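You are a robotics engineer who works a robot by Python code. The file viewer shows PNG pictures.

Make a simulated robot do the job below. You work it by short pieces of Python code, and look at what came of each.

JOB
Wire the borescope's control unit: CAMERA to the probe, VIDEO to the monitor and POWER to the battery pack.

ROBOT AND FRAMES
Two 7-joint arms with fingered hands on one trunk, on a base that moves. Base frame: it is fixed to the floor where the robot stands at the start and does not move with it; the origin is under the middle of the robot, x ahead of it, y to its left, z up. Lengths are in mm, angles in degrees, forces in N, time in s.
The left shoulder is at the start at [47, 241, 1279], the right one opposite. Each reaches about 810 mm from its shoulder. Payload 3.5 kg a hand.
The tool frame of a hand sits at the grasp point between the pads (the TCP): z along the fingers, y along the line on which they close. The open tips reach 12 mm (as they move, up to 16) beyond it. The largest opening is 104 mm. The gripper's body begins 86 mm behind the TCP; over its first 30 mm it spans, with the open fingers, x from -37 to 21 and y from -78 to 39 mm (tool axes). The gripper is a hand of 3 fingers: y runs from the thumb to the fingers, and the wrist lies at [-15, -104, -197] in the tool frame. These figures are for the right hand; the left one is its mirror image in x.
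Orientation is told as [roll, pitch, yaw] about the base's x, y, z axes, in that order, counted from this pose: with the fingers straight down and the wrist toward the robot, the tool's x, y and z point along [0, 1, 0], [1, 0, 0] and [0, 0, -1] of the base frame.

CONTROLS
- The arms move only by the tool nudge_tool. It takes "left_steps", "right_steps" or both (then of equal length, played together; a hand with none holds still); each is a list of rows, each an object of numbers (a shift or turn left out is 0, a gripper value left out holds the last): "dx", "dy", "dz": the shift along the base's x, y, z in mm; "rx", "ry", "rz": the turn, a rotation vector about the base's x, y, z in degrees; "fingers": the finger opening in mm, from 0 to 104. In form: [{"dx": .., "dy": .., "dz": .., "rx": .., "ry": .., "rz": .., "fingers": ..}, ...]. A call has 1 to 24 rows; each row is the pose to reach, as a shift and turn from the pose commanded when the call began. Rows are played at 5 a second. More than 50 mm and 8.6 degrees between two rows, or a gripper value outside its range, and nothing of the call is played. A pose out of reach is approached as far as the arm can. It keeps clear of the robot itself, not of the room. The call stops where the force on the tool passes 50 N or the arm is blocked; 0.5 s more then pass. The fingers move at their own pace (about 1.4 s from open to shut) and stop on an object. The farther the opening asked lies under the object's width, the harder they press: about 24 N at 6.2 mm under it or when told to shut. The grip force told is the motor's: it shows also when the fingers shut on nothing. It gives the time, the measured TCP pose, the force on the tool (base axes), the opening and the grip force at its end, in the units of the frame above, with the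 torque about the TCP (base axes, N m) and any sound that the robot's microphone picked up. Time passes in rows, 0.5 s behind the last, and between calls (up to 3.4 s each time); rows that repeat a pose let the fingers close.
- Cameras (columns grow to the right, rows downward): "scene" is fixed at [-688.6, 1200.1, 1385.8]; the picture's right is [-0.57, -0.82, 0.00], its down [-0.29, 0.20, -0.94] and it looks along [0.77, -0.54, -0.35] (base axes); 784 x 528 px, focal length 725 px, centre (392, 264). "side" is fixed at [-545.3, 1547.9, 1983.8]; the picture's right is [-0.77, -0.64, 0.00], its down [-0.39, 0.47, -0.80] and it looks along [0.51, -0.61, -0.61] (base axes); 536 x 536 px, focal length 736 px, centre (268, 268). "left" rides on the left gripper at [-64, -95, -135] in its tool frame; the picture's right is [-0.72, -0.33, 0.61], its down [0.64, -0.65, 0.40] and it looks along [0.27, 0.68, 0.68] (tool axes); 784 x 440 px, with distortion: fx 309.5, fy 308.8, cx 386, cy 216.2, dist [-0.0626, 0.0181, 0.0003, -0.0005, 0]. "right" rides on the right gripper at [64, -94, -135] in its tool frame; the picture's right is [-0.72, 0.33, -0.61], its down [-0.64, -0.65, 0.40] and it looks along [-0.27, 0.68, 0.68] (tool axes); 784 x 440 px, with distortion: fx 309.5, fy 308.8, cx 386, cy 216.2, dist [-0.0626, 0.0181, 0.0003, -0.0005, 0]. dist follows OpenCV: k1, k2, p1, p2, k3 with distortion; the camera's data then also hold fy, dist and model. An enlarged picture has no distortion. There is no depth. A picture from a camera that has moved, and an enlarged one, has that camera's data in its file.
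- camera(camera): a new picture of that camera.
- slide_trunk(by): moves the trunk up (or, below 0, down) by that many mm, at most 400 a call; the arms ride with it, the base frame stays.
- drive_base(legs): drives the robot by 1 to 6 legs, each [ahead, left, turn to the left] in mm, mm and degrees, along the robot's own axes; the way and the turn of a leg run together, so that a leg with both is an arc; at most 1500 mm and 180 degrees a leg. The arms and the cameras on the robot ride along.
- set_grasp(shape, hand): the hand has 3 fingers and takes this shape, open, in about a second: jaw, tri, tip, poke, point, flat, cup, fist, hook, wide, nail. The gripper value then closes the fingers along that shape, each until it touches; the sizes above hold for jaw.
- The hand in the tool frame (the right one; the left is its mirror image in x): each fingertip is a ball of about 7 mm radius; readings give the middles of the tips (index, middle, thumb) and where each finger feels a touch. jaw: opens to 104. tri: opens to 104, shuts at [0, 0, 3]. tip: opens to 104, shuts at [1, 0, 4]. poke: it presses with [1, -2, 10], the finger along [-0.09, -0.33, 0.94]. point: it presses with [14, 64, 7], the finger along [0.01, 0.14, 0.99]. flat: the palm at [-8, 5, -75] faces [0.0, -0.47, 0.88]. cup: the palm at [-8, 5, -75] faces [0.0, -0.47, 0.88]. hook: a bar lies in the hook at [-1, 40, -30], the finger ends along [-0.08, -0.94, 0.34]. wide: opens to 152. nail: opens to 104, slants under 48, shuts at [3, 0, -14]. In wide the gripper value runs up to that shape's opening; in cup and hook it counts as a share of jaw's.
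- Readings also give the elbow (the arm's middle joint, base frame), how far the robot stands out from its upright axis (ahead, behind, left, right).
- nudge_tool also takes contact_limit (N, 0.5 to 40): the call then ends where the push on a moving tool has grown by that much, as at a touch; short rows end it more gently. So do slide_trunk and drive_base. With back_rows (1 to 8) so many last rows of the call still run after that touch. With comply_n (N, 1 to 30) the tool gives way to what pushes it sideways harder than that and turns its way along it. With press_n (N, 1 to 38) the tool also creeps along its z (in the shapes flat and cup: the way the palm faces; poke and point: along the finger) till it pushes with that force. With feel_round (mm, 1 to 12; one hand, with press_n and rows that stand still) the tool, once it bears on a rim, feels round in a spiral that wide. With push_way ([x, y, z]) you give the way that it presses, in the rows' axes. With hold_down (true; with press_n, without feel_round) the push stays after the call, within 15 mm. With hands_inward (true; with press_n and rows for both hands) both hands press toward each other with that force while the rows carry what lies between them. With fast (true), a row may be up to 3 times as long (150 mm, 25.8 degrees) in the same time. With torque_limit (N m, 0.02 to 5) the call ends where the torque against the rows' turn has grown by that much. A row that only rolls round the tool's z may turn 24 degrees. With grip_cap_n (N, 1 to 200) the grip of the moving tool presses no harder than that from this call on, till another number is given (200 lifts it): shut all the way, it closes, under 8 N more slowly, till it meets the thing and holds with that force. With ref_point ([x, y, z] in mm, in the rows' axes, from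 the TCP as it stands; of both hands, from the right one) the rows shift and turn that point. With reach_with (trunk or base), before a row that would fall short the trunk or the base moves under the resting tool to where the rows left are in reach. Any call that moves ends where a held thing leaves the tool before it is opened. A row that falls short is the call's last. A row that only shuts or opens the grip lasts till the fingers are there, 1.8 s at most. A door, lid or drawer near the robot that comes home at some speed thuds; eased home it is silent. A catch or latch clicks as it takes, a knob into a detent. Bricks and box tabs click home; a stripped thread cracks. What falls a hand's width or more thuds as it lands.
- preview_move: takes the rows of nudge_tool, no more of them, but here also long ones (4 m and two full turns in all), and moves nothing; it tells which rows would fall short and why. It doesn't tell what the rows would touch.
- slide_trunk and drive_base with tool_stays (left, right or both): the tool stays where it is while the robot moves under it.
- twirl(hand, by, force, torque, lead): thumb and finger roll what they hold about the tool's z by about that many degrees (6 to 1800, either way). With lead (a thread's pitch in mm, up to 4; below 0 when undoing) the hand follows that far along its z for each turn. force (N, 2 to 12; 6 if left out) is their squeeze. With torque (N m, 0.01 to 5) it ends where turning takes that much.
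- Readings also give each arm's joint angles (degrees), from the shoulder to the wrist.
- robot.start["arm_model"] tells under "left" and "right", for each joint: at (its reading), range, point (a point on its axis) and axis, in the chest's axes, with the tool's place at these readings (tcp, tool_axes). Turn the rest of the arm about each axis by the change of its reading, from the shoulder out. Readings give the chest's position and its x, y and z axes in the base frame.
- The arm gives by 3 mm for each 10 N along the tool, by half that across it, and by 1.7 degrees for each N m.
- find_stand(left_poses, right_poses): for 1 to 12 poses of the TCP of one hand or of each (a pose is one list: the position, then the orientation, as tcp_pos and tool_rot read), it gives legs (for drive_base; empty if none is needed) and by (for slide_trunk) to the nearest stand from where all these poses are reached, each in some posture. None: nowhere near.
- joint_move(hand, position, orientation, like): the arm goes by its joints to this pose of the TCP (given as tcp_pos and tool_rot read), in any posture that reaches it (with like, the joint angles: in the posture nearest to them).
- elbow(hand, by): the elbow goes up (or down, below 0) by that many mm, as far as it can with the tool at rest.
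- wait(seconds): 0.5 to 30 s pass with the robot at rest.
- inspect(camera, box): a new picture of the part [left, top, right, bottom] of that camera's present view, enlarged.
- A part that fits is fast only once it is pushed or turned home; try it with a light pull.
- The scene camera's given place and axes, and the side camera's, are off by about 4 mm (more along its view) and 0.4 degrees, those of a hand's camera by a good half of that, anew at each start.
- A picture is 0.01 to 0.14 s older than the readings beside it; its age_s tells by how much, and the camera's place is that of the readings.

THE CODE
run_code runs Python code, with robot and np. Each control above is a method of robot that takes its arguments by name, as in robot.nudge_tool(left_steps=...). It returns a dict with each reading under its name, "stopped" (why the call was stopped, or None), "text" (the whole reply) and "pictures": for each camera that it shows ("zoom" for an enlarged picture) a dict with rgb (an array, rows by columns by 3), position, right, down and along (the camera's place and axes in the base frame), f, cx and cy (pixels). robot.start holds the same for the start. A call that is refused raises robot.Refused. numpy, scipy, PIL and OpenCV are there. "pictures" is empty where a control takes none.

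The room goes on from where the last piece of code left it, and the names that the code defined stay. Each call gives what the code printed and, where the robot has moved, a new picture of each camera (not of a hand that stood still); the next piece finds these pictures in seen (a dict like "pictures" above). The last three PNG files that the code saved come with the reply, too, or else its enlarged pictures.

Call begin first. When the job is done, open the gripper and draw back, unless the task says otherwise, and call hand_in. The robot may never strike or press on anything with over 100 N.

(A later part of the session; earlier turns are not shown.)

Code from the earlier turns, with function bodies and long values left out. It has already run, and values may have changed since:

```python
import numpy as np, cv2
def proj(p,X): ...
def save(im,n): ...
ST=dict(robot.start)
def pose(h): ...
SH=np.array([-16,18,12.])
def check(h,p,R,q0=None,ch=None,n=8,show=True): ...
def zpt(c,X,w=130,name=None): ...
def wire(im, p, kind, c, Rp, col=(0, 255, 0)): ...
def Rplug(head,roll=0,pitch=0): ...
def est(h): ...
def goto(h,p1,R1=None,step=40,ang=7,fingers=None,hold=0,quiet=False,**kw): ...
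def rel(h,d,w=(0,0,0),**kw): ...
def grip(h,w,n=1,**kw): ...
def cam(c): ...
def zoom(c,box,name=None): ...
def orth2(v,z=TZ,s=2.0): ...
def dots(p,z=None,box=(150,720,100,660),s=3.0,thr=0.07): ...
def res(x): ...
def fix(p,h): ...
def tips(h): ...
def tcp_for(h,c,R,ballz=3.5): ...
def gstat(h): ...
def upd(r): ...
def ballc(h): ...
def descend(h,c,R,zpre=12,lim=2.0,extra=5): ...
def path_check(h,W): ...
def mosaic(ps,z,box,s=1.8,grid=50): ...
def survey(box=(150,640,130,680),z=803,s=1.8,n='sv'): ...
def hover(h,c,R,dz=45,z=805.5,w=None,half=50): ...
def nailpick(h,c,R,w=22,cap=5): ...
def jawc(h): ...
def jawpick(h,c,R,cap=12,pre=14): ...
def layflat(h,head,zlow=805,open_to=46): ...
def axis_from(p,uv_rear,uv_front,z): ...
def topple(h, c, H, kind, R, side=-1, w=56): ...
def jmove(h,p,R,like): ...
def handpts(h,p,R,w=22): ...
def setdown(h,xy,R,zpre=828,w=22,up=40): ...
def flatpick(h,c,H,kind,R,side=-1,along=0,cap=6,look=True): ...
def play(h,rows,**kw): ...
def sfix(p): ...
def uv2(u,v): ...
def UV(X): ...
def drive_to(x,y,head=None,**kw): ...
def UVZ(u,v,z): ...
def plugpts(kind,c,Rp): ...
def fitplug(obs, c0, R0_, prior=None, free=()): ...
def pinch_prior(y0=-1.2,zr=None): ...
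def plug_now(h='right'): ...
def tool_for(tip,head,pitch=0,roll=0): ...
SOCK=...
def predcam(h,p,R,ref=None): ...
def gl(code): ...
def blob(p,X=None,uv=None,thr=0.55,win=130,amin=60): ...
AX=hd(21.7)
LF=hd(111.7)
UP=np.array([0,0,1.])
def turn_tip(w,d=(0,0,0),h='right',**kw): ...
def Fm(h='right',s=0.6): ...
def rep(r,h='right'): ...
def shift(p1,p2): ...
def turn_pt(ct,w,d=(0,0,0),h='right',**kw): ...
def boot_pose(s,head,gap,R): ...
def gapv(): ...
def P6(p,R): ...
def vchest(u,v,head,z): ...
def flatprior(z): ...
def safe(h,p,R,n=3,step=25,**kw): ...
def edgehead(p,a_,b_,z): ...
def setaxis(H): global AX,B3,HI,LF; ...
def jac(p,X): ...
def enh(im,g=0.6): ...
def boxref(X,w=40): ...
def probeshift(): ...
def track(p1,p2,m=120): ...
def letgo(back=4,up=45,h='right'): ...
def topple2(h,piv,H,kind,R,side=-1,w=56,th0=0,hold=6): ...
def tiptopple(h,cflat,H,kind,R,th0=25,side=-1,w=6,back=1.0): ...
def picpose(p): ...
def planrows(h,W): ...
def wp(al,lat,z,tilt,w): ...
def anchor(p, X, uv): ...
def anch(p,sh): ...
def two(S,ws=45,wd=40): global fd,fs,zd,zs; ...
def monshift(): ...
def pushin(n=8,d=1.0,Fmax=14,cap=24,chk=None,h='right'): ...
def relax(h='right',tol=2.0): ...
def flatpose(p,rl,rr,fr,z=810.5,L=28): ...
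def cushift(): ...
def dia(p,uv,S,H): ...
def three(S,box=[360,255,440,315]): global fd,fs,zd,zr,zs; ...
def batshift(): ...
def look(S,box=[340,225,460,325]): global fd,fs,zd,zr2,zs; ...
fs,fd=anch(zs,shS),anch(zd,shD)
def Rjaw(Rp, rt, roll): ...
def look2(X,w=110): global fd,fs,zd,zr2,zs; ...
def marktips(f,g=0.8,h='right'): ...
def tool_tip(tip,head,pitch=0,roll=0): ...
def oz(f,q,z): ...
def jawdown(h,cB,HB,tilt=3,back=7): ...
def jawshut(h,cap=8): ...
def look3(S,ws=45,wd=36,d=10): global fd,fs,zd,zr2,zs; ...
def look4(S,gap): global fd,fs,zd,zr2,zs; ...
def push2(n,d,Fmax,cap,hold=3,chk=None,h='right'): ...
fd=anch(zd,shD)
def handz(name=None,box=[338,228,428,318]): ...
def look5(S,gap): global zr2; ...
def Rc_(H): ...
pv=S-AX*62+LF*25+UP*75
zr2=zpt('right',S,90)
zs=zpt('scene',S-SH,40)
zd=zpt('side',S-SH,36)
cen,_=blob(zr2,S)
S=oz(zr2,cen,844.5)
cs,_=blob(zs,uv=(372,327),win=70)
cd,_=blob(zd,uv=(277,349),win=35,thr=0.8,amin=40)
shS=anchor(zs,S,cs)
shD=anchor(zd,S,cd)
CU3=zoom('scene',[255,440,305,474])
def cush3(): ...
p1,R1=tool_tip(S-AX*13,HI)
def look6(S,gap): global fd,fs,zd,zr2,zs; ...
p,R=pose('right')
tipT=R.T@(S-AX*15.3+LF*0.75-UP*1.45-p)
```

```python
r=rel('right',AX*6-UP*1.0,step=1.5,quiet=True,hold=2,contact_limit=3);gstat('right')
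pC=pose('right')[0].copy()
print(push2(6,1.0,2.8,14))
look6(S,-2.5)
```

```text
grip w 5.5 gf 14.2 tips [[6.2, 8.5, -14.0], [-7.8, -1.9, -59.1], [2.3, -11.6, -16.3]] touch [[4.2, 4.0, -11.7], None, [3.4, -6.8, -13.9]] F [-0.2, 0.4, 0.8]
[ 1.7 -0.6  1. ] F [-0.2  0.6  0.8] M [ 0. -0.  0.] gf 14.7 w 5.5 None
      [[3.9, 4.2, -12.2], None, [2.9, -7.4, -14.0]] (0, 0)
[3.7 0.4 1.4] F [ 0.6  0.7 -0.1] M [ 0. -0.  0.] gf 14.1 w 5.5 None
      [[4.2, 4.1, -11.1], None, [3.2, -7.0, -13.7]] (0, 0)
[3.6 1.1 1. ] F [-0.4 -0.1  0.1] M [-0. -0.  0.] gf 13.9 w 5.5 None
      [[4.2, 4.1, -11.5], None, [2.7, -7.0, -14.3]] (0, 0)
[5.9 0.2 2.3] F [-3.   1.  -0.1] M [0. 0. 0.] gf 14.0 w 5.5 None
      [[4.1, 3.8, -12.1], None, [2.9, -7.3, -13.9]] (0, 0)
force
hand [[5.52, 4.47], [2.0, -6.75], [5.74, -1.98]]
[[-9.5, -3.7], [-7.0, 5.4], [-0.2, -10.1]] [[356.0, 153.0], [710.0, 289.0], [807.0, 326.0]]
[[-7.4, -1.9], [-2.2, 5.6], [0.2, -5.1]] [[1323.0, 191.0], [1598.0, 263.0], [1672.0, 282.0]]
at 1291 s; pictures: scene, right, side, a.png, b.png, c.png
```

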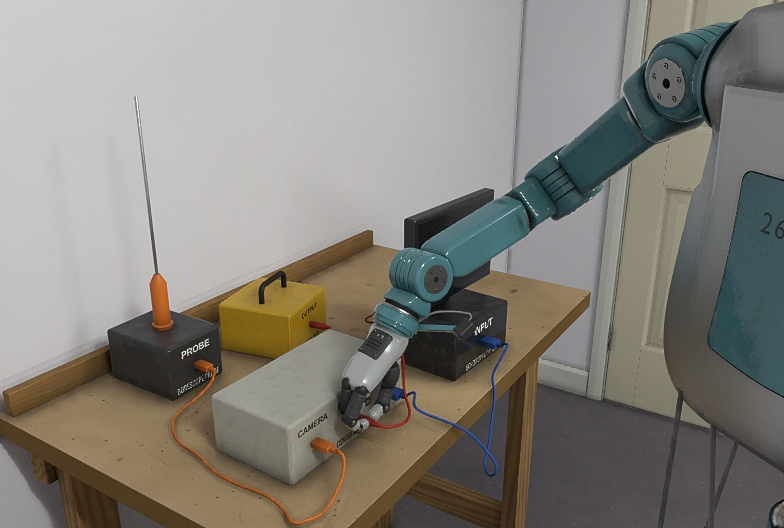

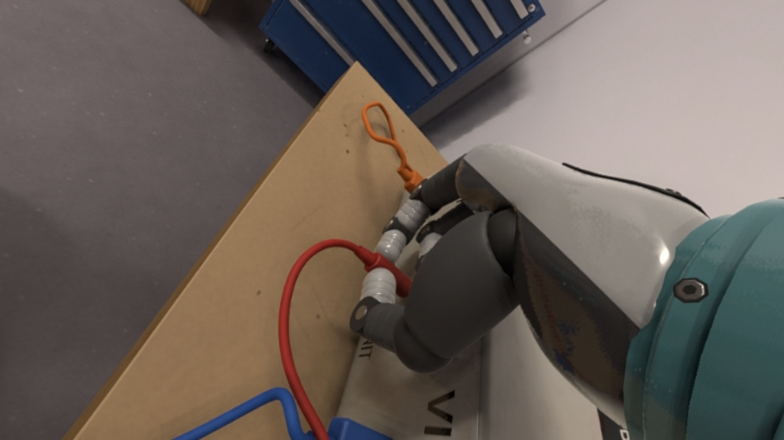

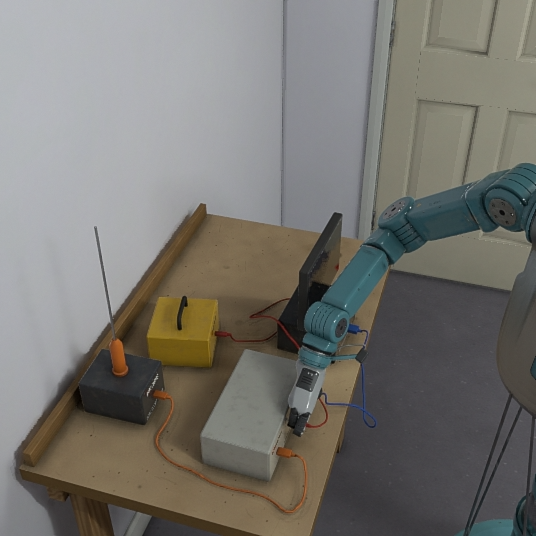

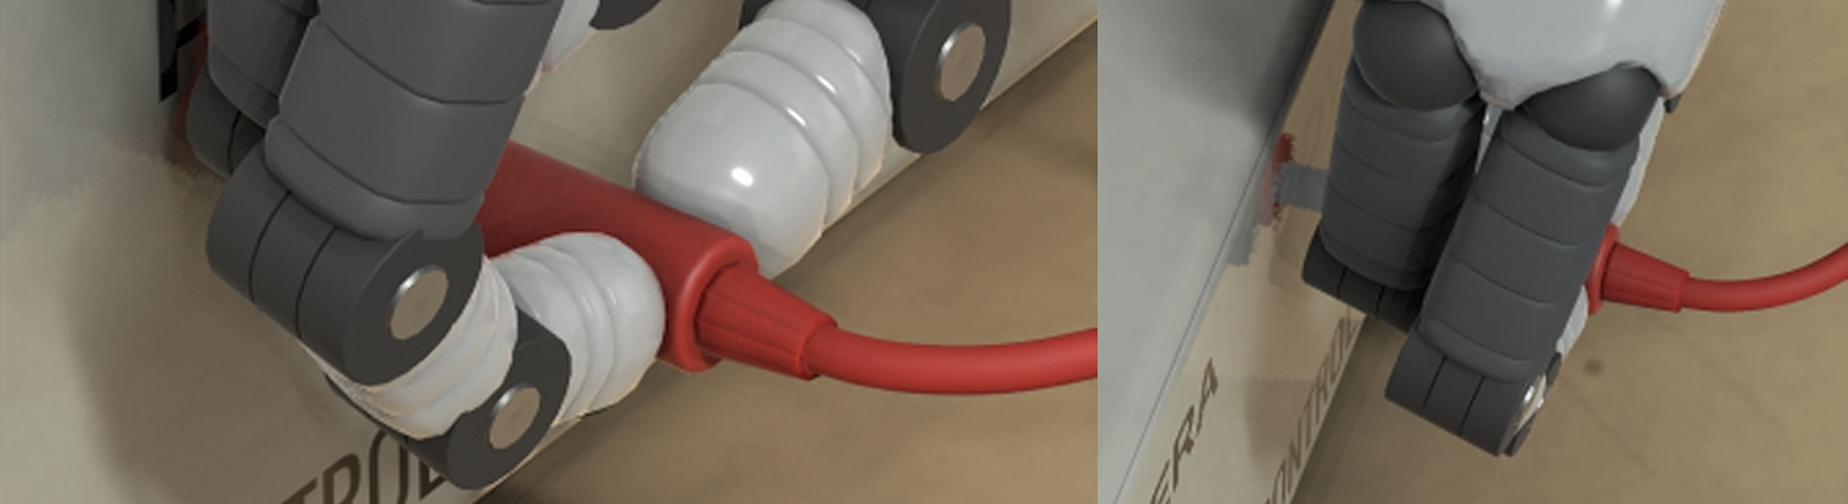

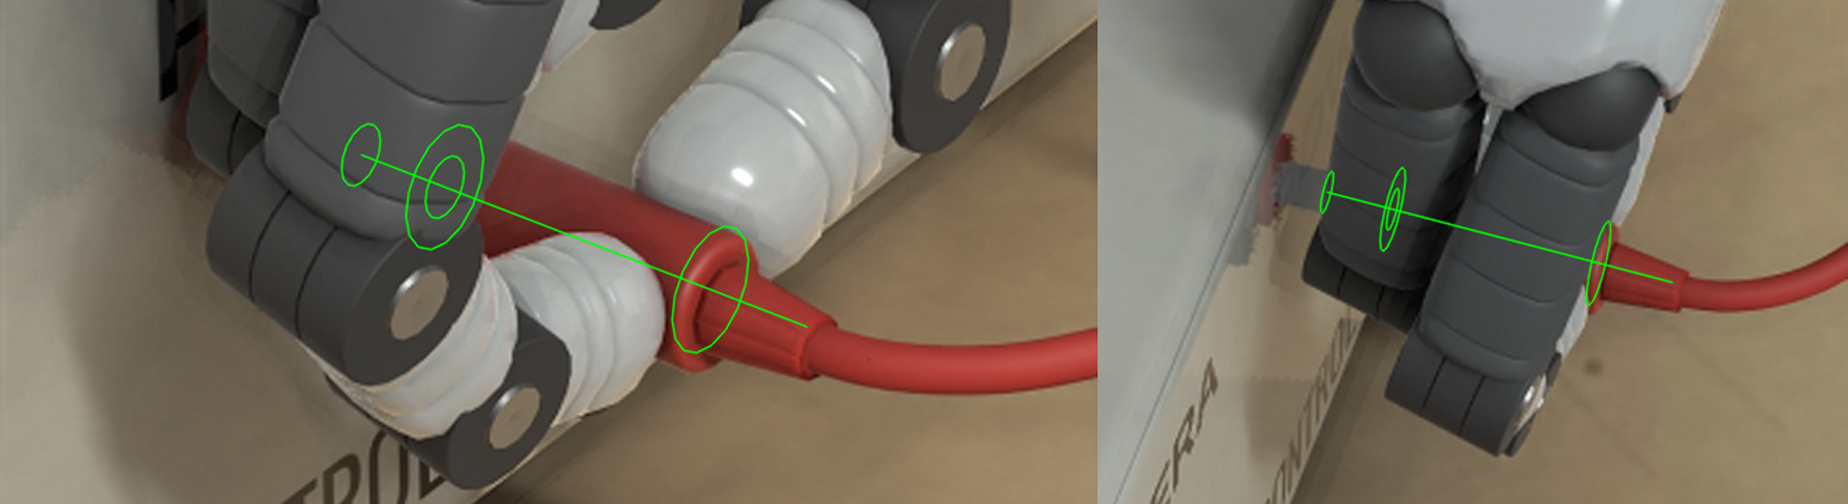

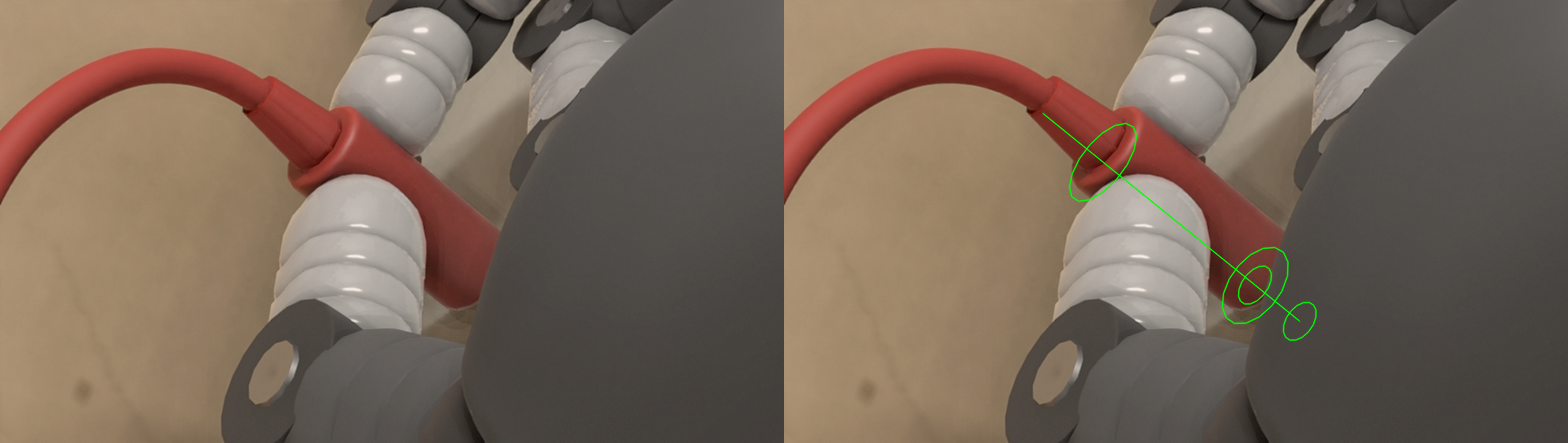

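```python
r=upd(robot.wait(seconds=2.5));rep(r)
r=rel('right',UP*0.9+LF*0.4,step=0.5,quiet=True,hold=8);rep(r);print(ST.get('right_touch'))
look6(S,-2.5)
```

```text
[6.  0.2 2.3] F [-2.2  0.8 -1.6] M [ 0. -0. -0.] gf 13.8 w 5.5 None
[4.8 1.9 2.8] F [-0.8 -0.1 -0.9] M [-0. -0. -0.] gf 14.3 w 5.5 None
[[3.9, 3.6, -12.5], None, [3.0, -6.7, -13.4]]
hand [[5.48, 4.44], [1.96, -6.71], [5.73, -1.98]]
[[-9.5, -3.7], [-7.0, 5.4], [-0.2, -10.1]] [[356.0, 153.0], [710.0, 289.0], [807.0, 326.0]]
[[-7.4, -1.9], [-2.2, 5.6], [0.2, -5.1]] [[1323.0, 191.0], [1598.0, 263.0], [1672.0, 282.0]]
at 1295 s; pictures: scene, side, a.png, b.png, c.png
```

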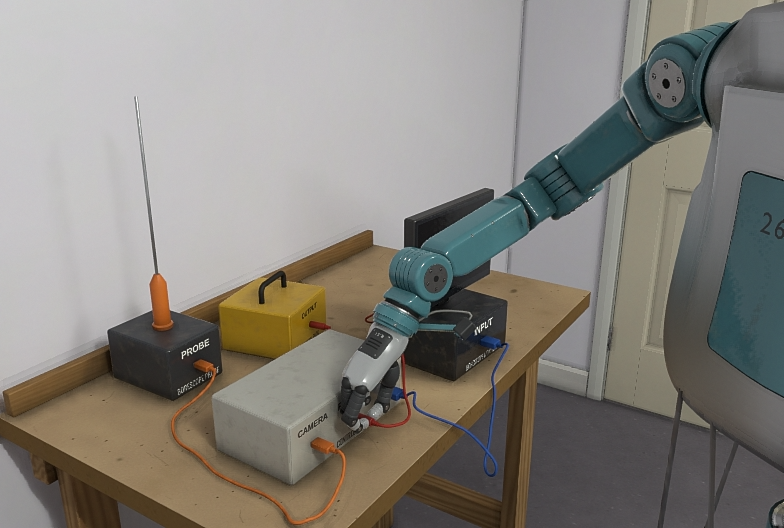

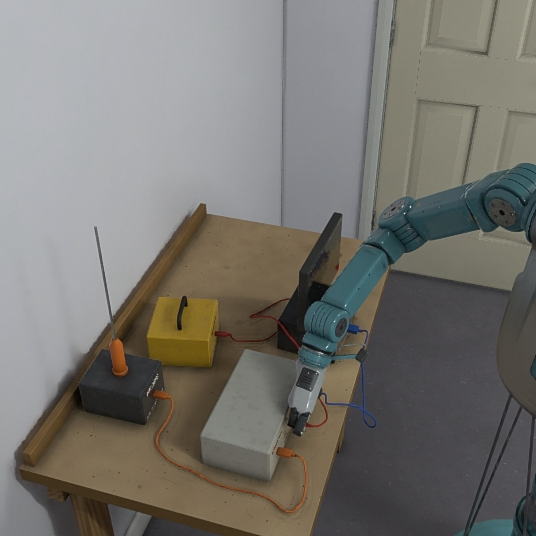

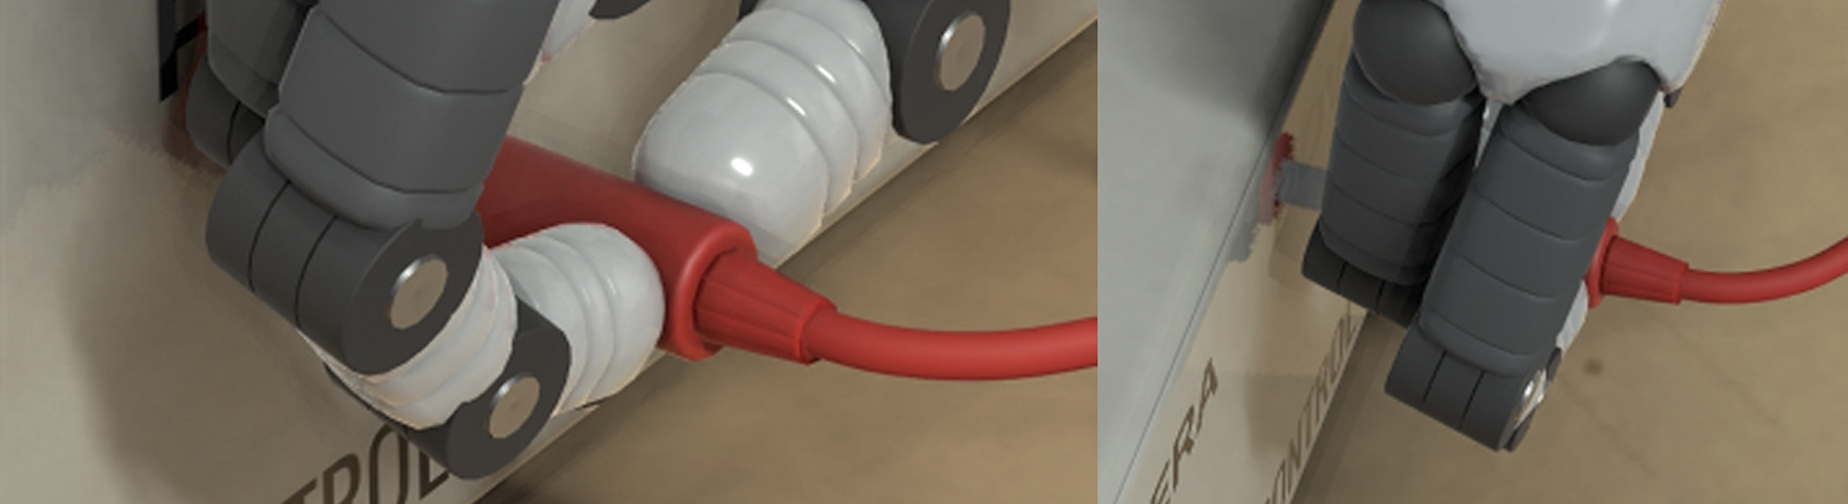

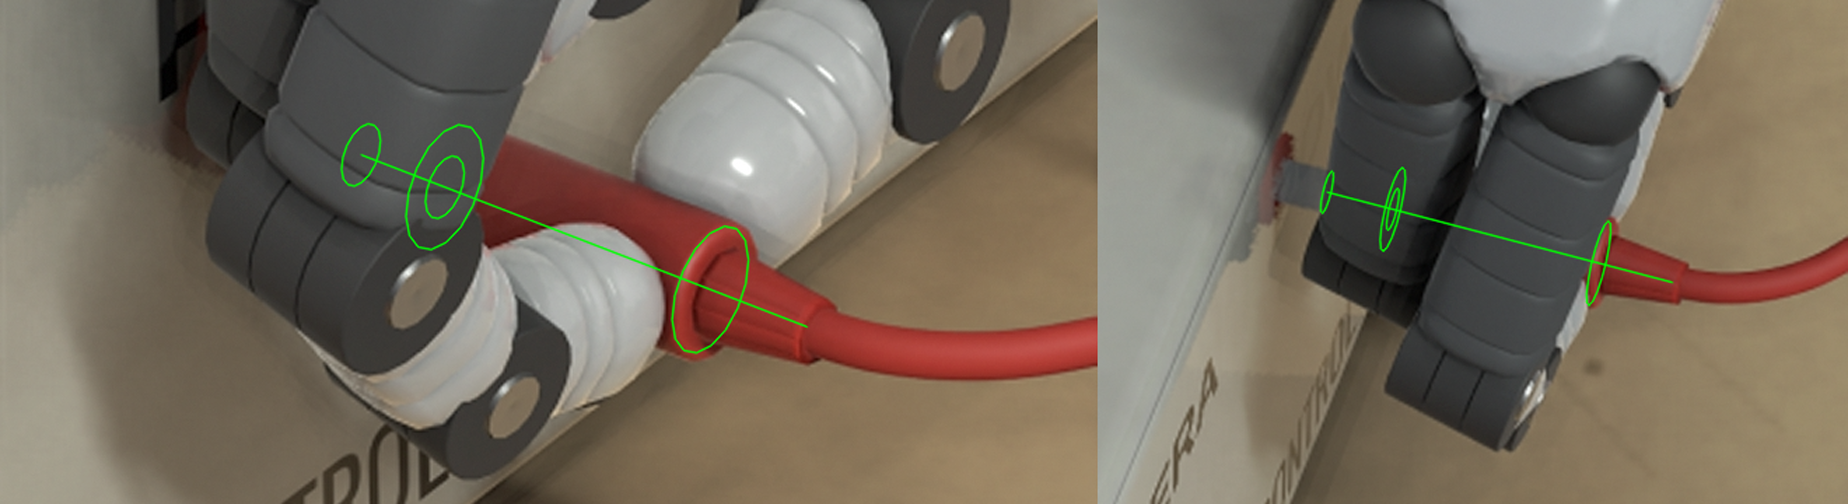

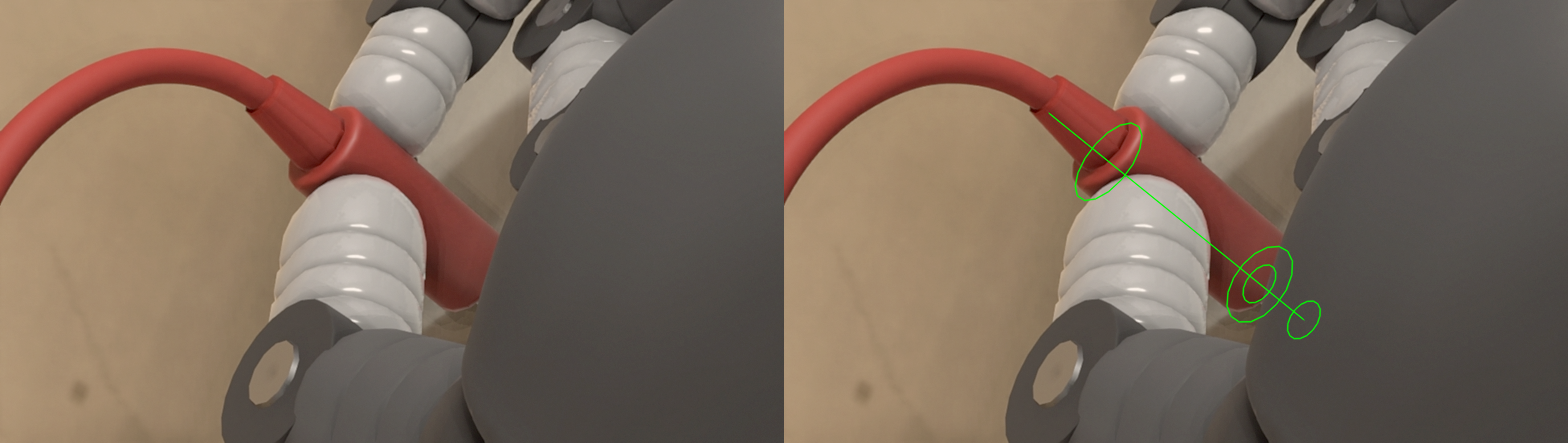

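```python
print(push2(3,0.8,3.5,14,hold=5))
look6(S,-2.5)
```

```text
[6.7 1.3 3.4] F [-2.6  0.4 -1.1] M [ 0.  -0.1 -0. ] gf 13.9 w 5.5 None
      [[4.3, 4.7, -12.4], None, [2.2, -6.6, -14.4]] (0, 0)
[6.7 1.3 3.5] F [-1.5 -0.3 -0.8] M [ 0. -0.  0.] gf 13.8 w 5.5 None
      [[3.2, 3.6, -11.6], None, [3.1, -7.6, -13.6]] (0, 0)
[7.1 1.3 3.5] F [-2.9 -0.3 -0.1] M [-0.  0. -0.] gf 13.6 w 5.5 None
      [[4.2, 3.8, -12.3], None, [4.0, -6.7, -14.5]] (0, 0)
None
hand [[5.5, 4.47], [1.96, -6.69], [5.74, -2.02]]
[[-9.5, -3.7], [-7.0, 5.4], [-0.2, -10.1]] [[356.0, 153.0], [710.0, 289.0], [807.0, 326.0]]
[[-7.4, -1.9], [-2.2, 5.6], [0.2, -5.1]] [[1323.0, 191.0], [1598.0, 263.0], [1672.0, 282.0]]
at 1300 s; pictures: scene, side, a.png, b.png, c.png
```

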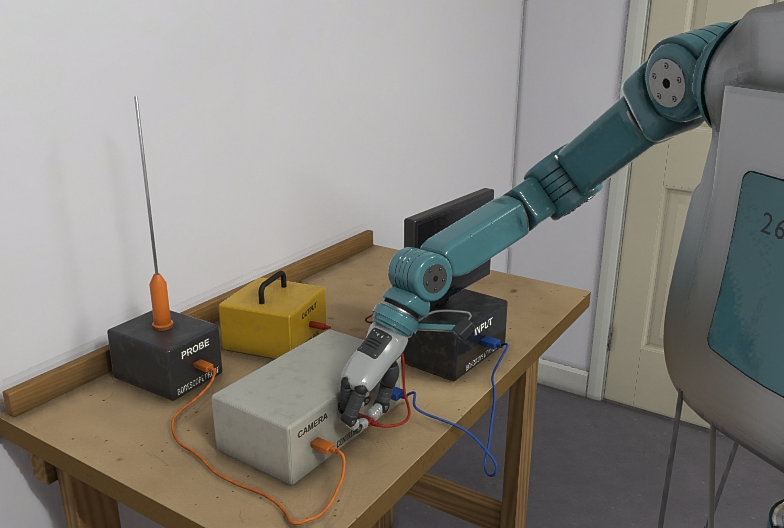

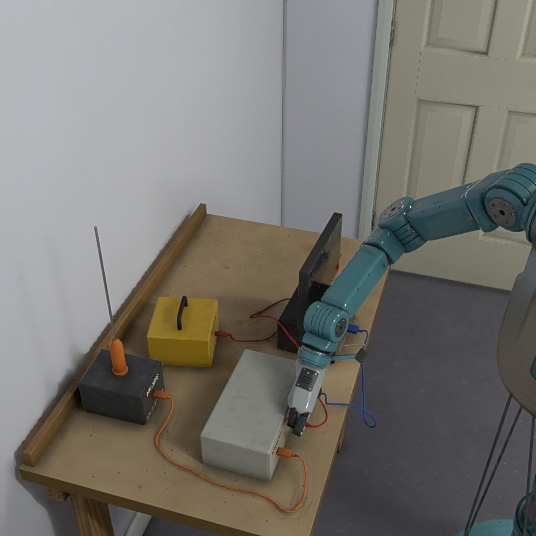

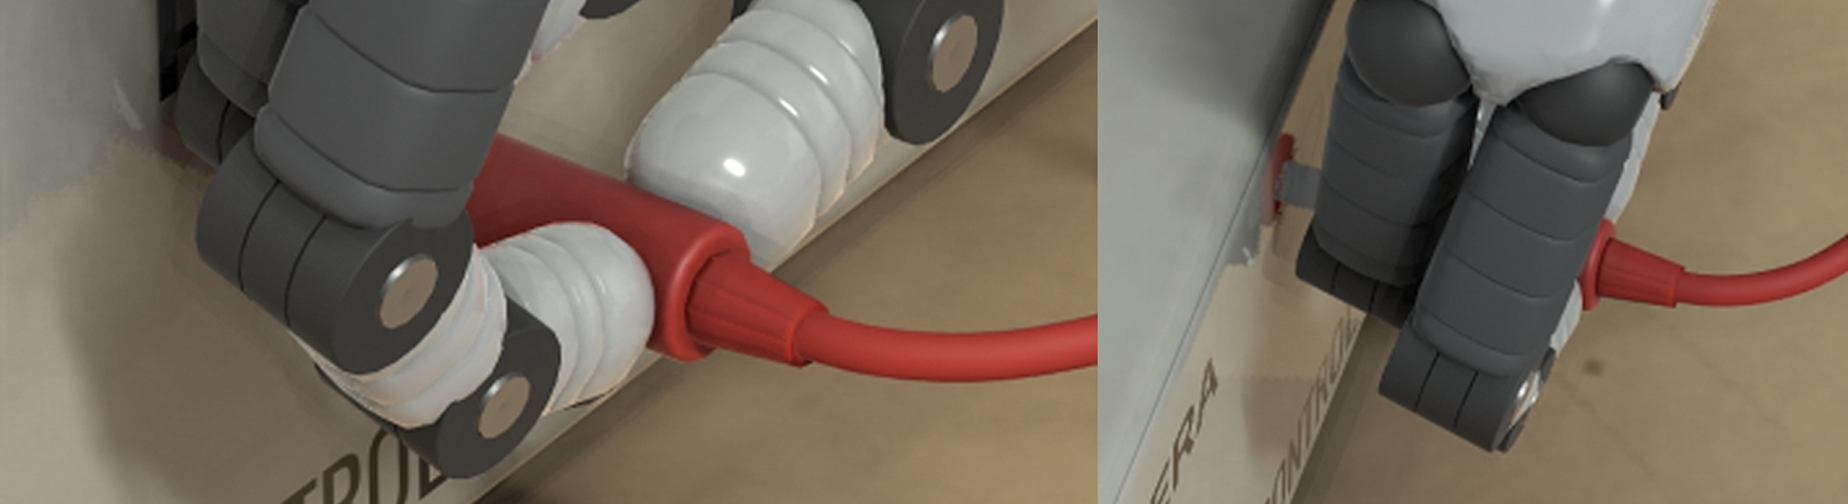

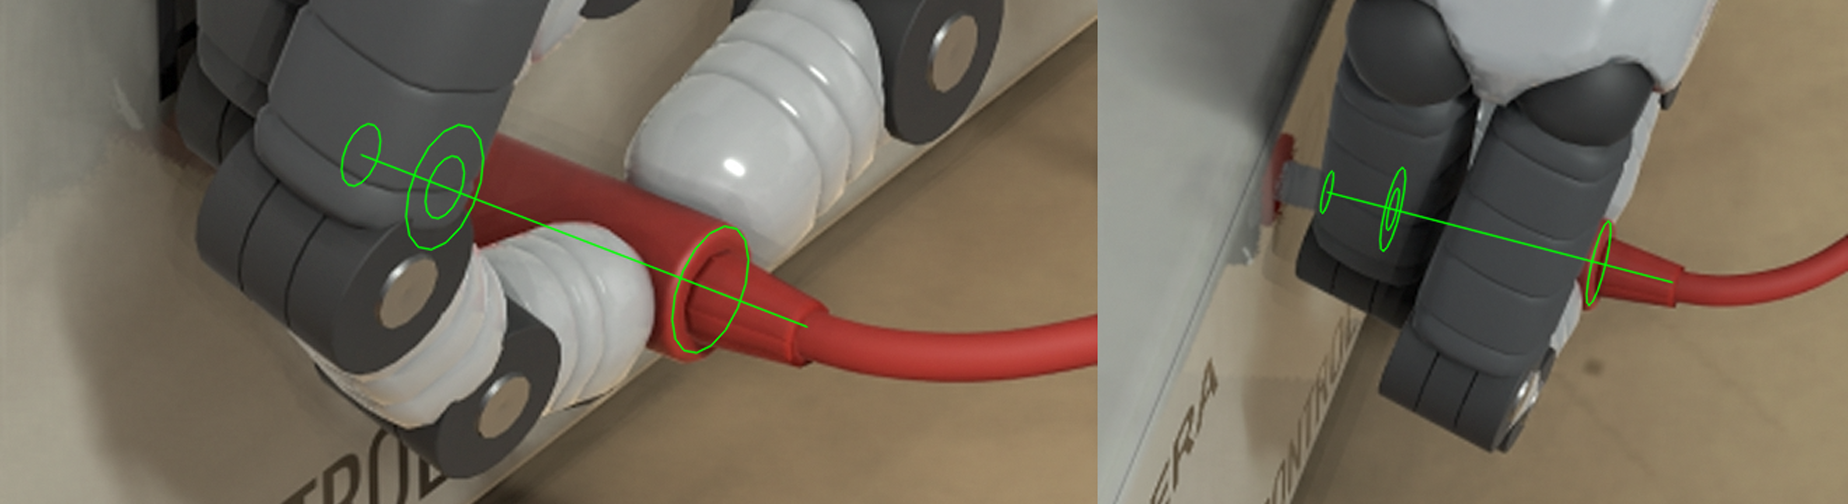

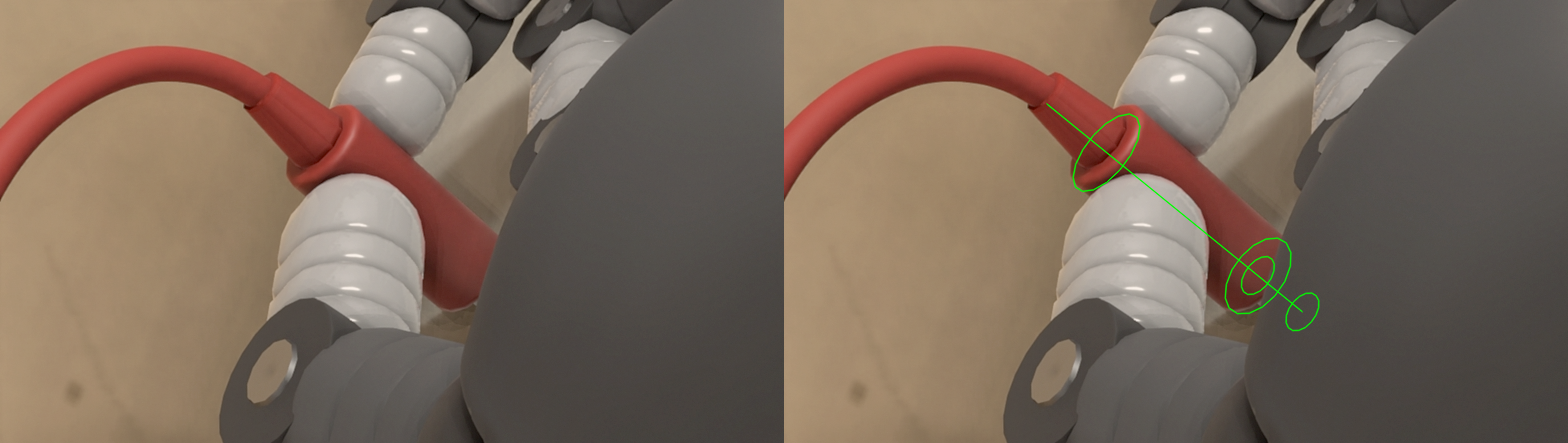

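```python
PT=np.array([3.6,-1.6,-13.2])
r=grip('right',0,3,grip_cap_n=11);rep(r)
for i in range(3):
    r=turn_pt(PT,-LF*1.5+UP*1.1,UP*0.45+AX*0.2,step=1,ang=1.0,quiet=True,hold=3);rep(r);print(ST.get('right_touch'))
    if r['stopped']:break
look6(S,-2.5)
```

```text
[7.1 1.7 3.6] F [-4.2  0.3  0. ] M [-0.  -0.1  0. ] gf 11.3 w 5.0 None
[7.7 2.8 2.9] F [-4.   1.4 -0.7] M [ 0.  -0.1  0. ] gf 11.0 w 5.0 None
[[1.4, 3.7, -11.1], None, [2.9, -6.9, -14.1]]
[8.4 1.5 2.7] F [-4.8 -0.5 -0.7] M [ 0. -0. -0.] gf 11.0 w 5.1 None
[[1.8, 4.0, -11.2], None, [2.0, -6.6, -12.4]]
[8.7 1.3 3. ] F [-3.7 -0.5 -1.6] M [-0.  0.  0.] gf 11.1 w 5.1 None
[[1.9, 4.2, -11.5], None, [2.2, -7.0, -13.6]]
hand [[4.98, 4.98], [2.37, -6.49], [6.08, -1.59]]
[[-9.5, -3.7], [-7.0, 5.4], [-0.2, -10.1]] [[356.0, 153.0], [710.0, 289.0], [807.0, 326.0]]
[[-7.4, -1.9], [-2.2, 5.6], [0.2, -5.1]] [[1323.0, 191.0], [1598.0, 263.0], [1672.0, 282.0]]
at 1304 s; pictures: scene, right, side, a.png, b.png, c.png
```

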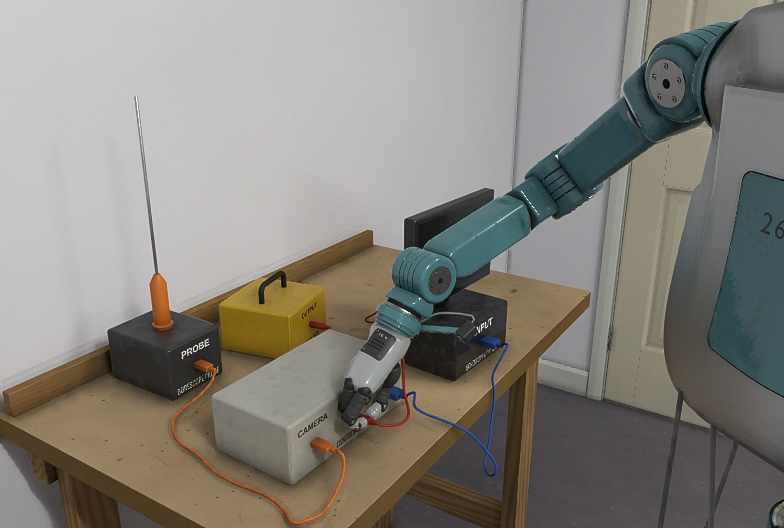

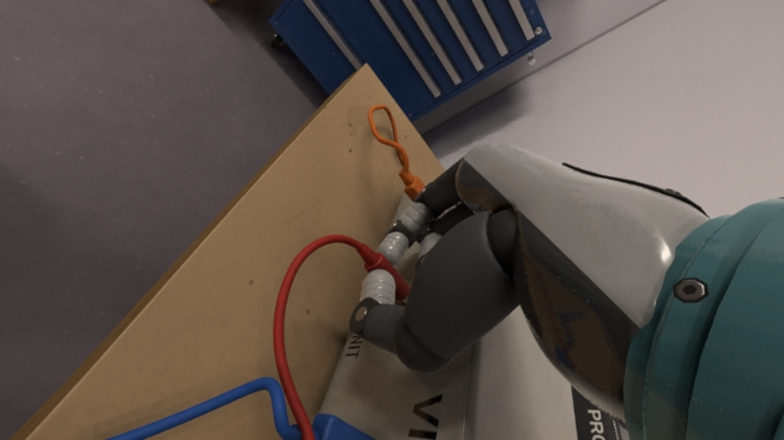

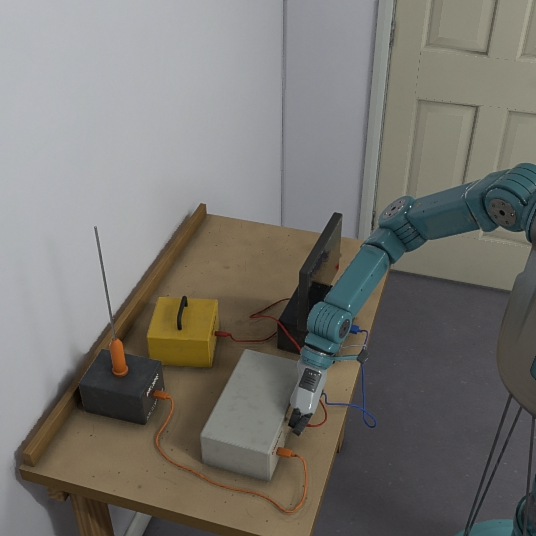

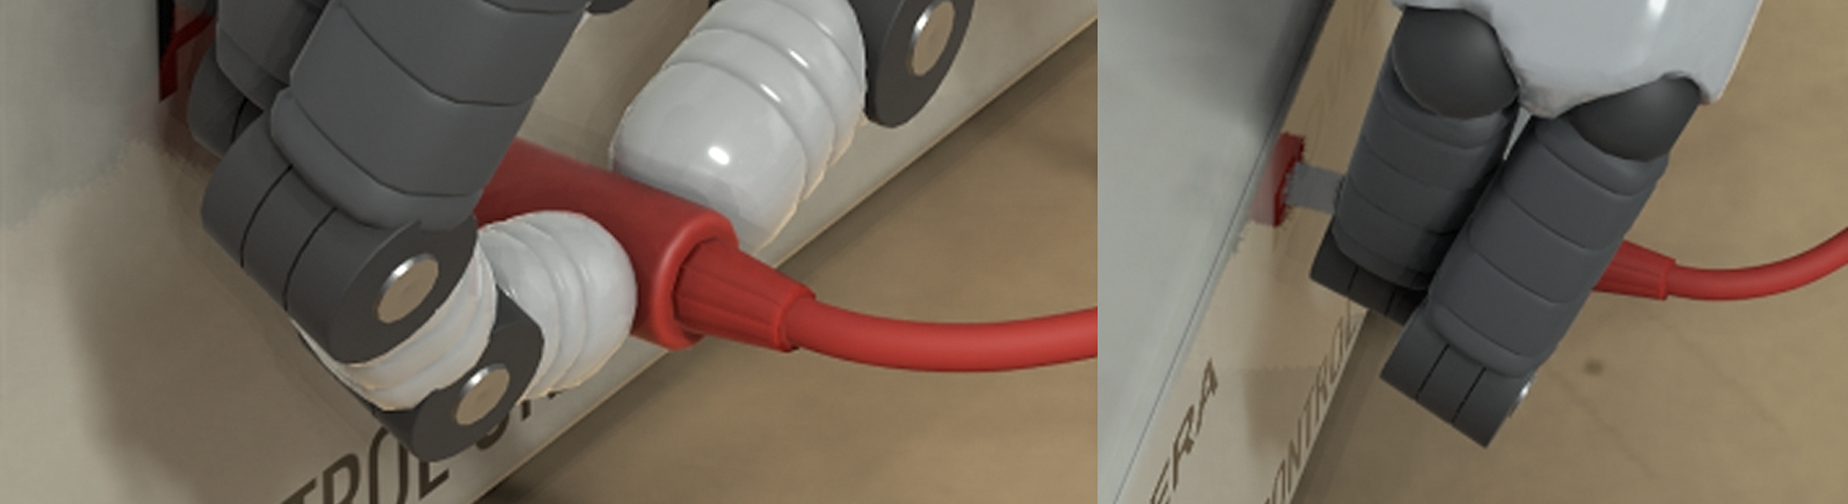

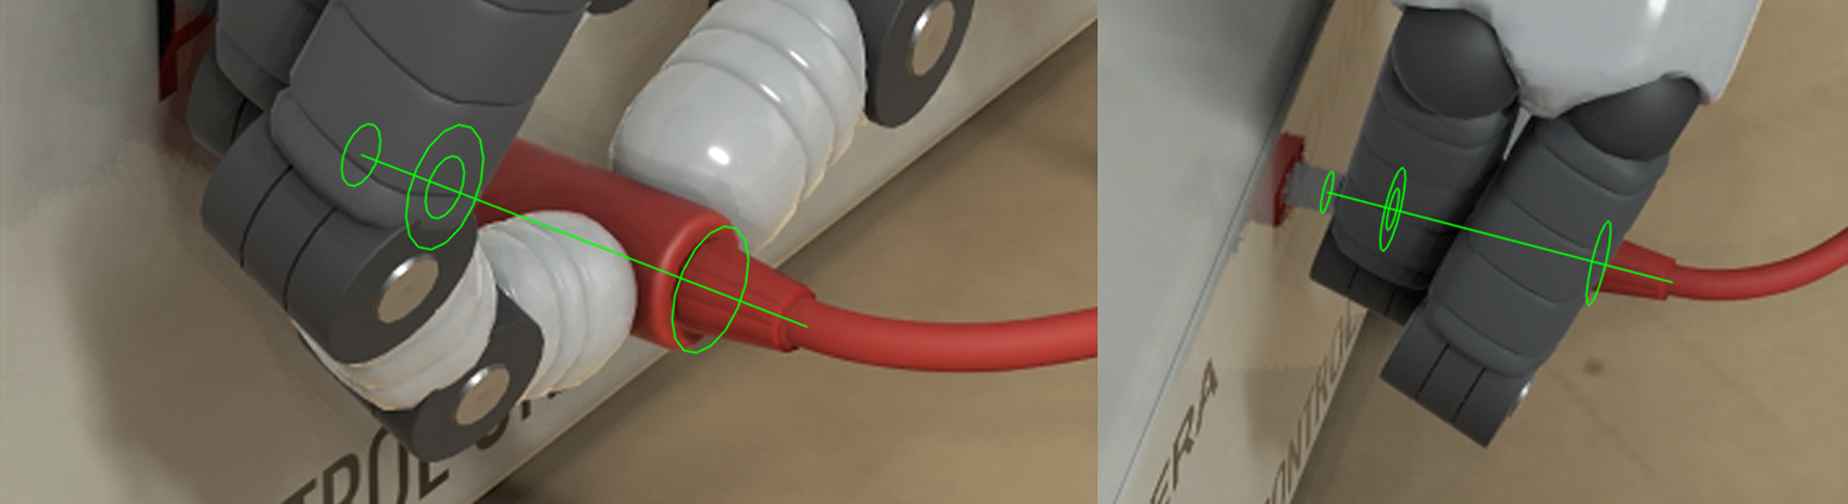

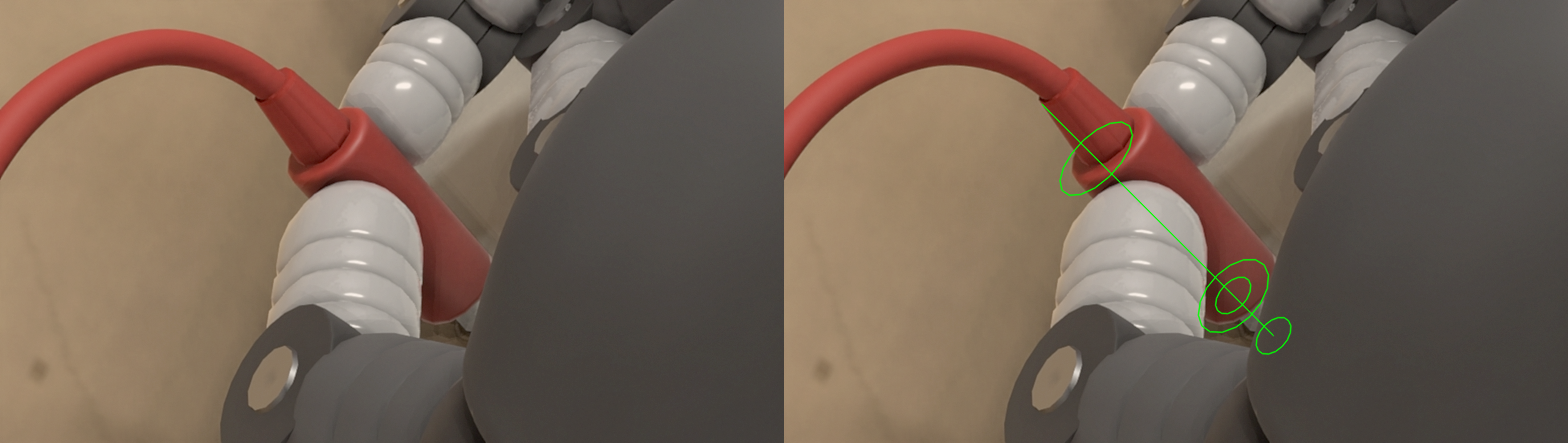

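```python
for i in range(2):
    r=turn_pt(PT,-LF*1.25+UP*0.4,UP*0.2+AX*0.2,step=1,ang=1.0,quiet=True,hold=2);rep(r);print(ST.get('right_touch'))
r=grip('right',0,4,grip_cap_n=17);rep(r)
print(push2(3,1.0,8,21,hold=2,chk=cush3))
look6(S,-4)
```

```text
[8.1 1.6 4.2] F [-4.6 -0.4 -1.7] M [-0.  0. -0.] gf 10.7 w 5.1 None
[[2.3, 4.7, -10.6], None, [1.5, -7.1, -13.5]]
[8.3 1.6 4.6] F [-3.4 -1.2 -1.3] M [-0.  -0.  -0.1] gf 10.9 w 5.0 None
[[2.0, 4.5, -10.6], None, [1.5, -6.4, -12.9]]
[9.2 1.2 4.7] F [-2.5 -0.8 -0.7] M [ 0. -0. -0.] gf 17.2 w 4.5 None
[8.1 1.2 2.8] F [-4.5 -2.  -1.8] M [ 0. -0. -0.] gf 21.0 w 4.3 None
      [[1.8, 3.3, -9.9], None, [-0.1, -7.7, -12.0]] (-1, -5, 1.0)
[8.4 1.1 2.5] F [-6.8 -2.7 -1.1] M [ 0.  -0.1 -0. ] gf 21.0 w 4.3 None
      [[1.9, 3.5, -11.0], None, [-0.6, -7.6, -11.6]] (-1, -5, 1.0)
[10.6  1.1  3.7] F [-7.3 -2.9 -0.3] M [ 0.  -0.  -0.1] gf 21.2 w 4.3 None
      [[2.1, 3.0, -10.5], None, [-0.3, -8.3, -12.3]] (-1, -4, 1.0)
None
hand [[4.71, 5.21], [2.44, -6.39], [6.36, -1.45]]
[[-9.5, -3.7], [-7.0, 5.4], [-0.2, -10.1]] [[342.0, 147.0], [695.0, 283.0], [792.0, 321.0]]
[[-7.4, -1.9], [-2.2, 5.6], [0.2, -5.1]] [[1312.0, 188.0], [1587.0, 260.0], [1661.0, 279.0]]
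at 1310 s; pictures: scene, side, a.png, b.png, c.png
```

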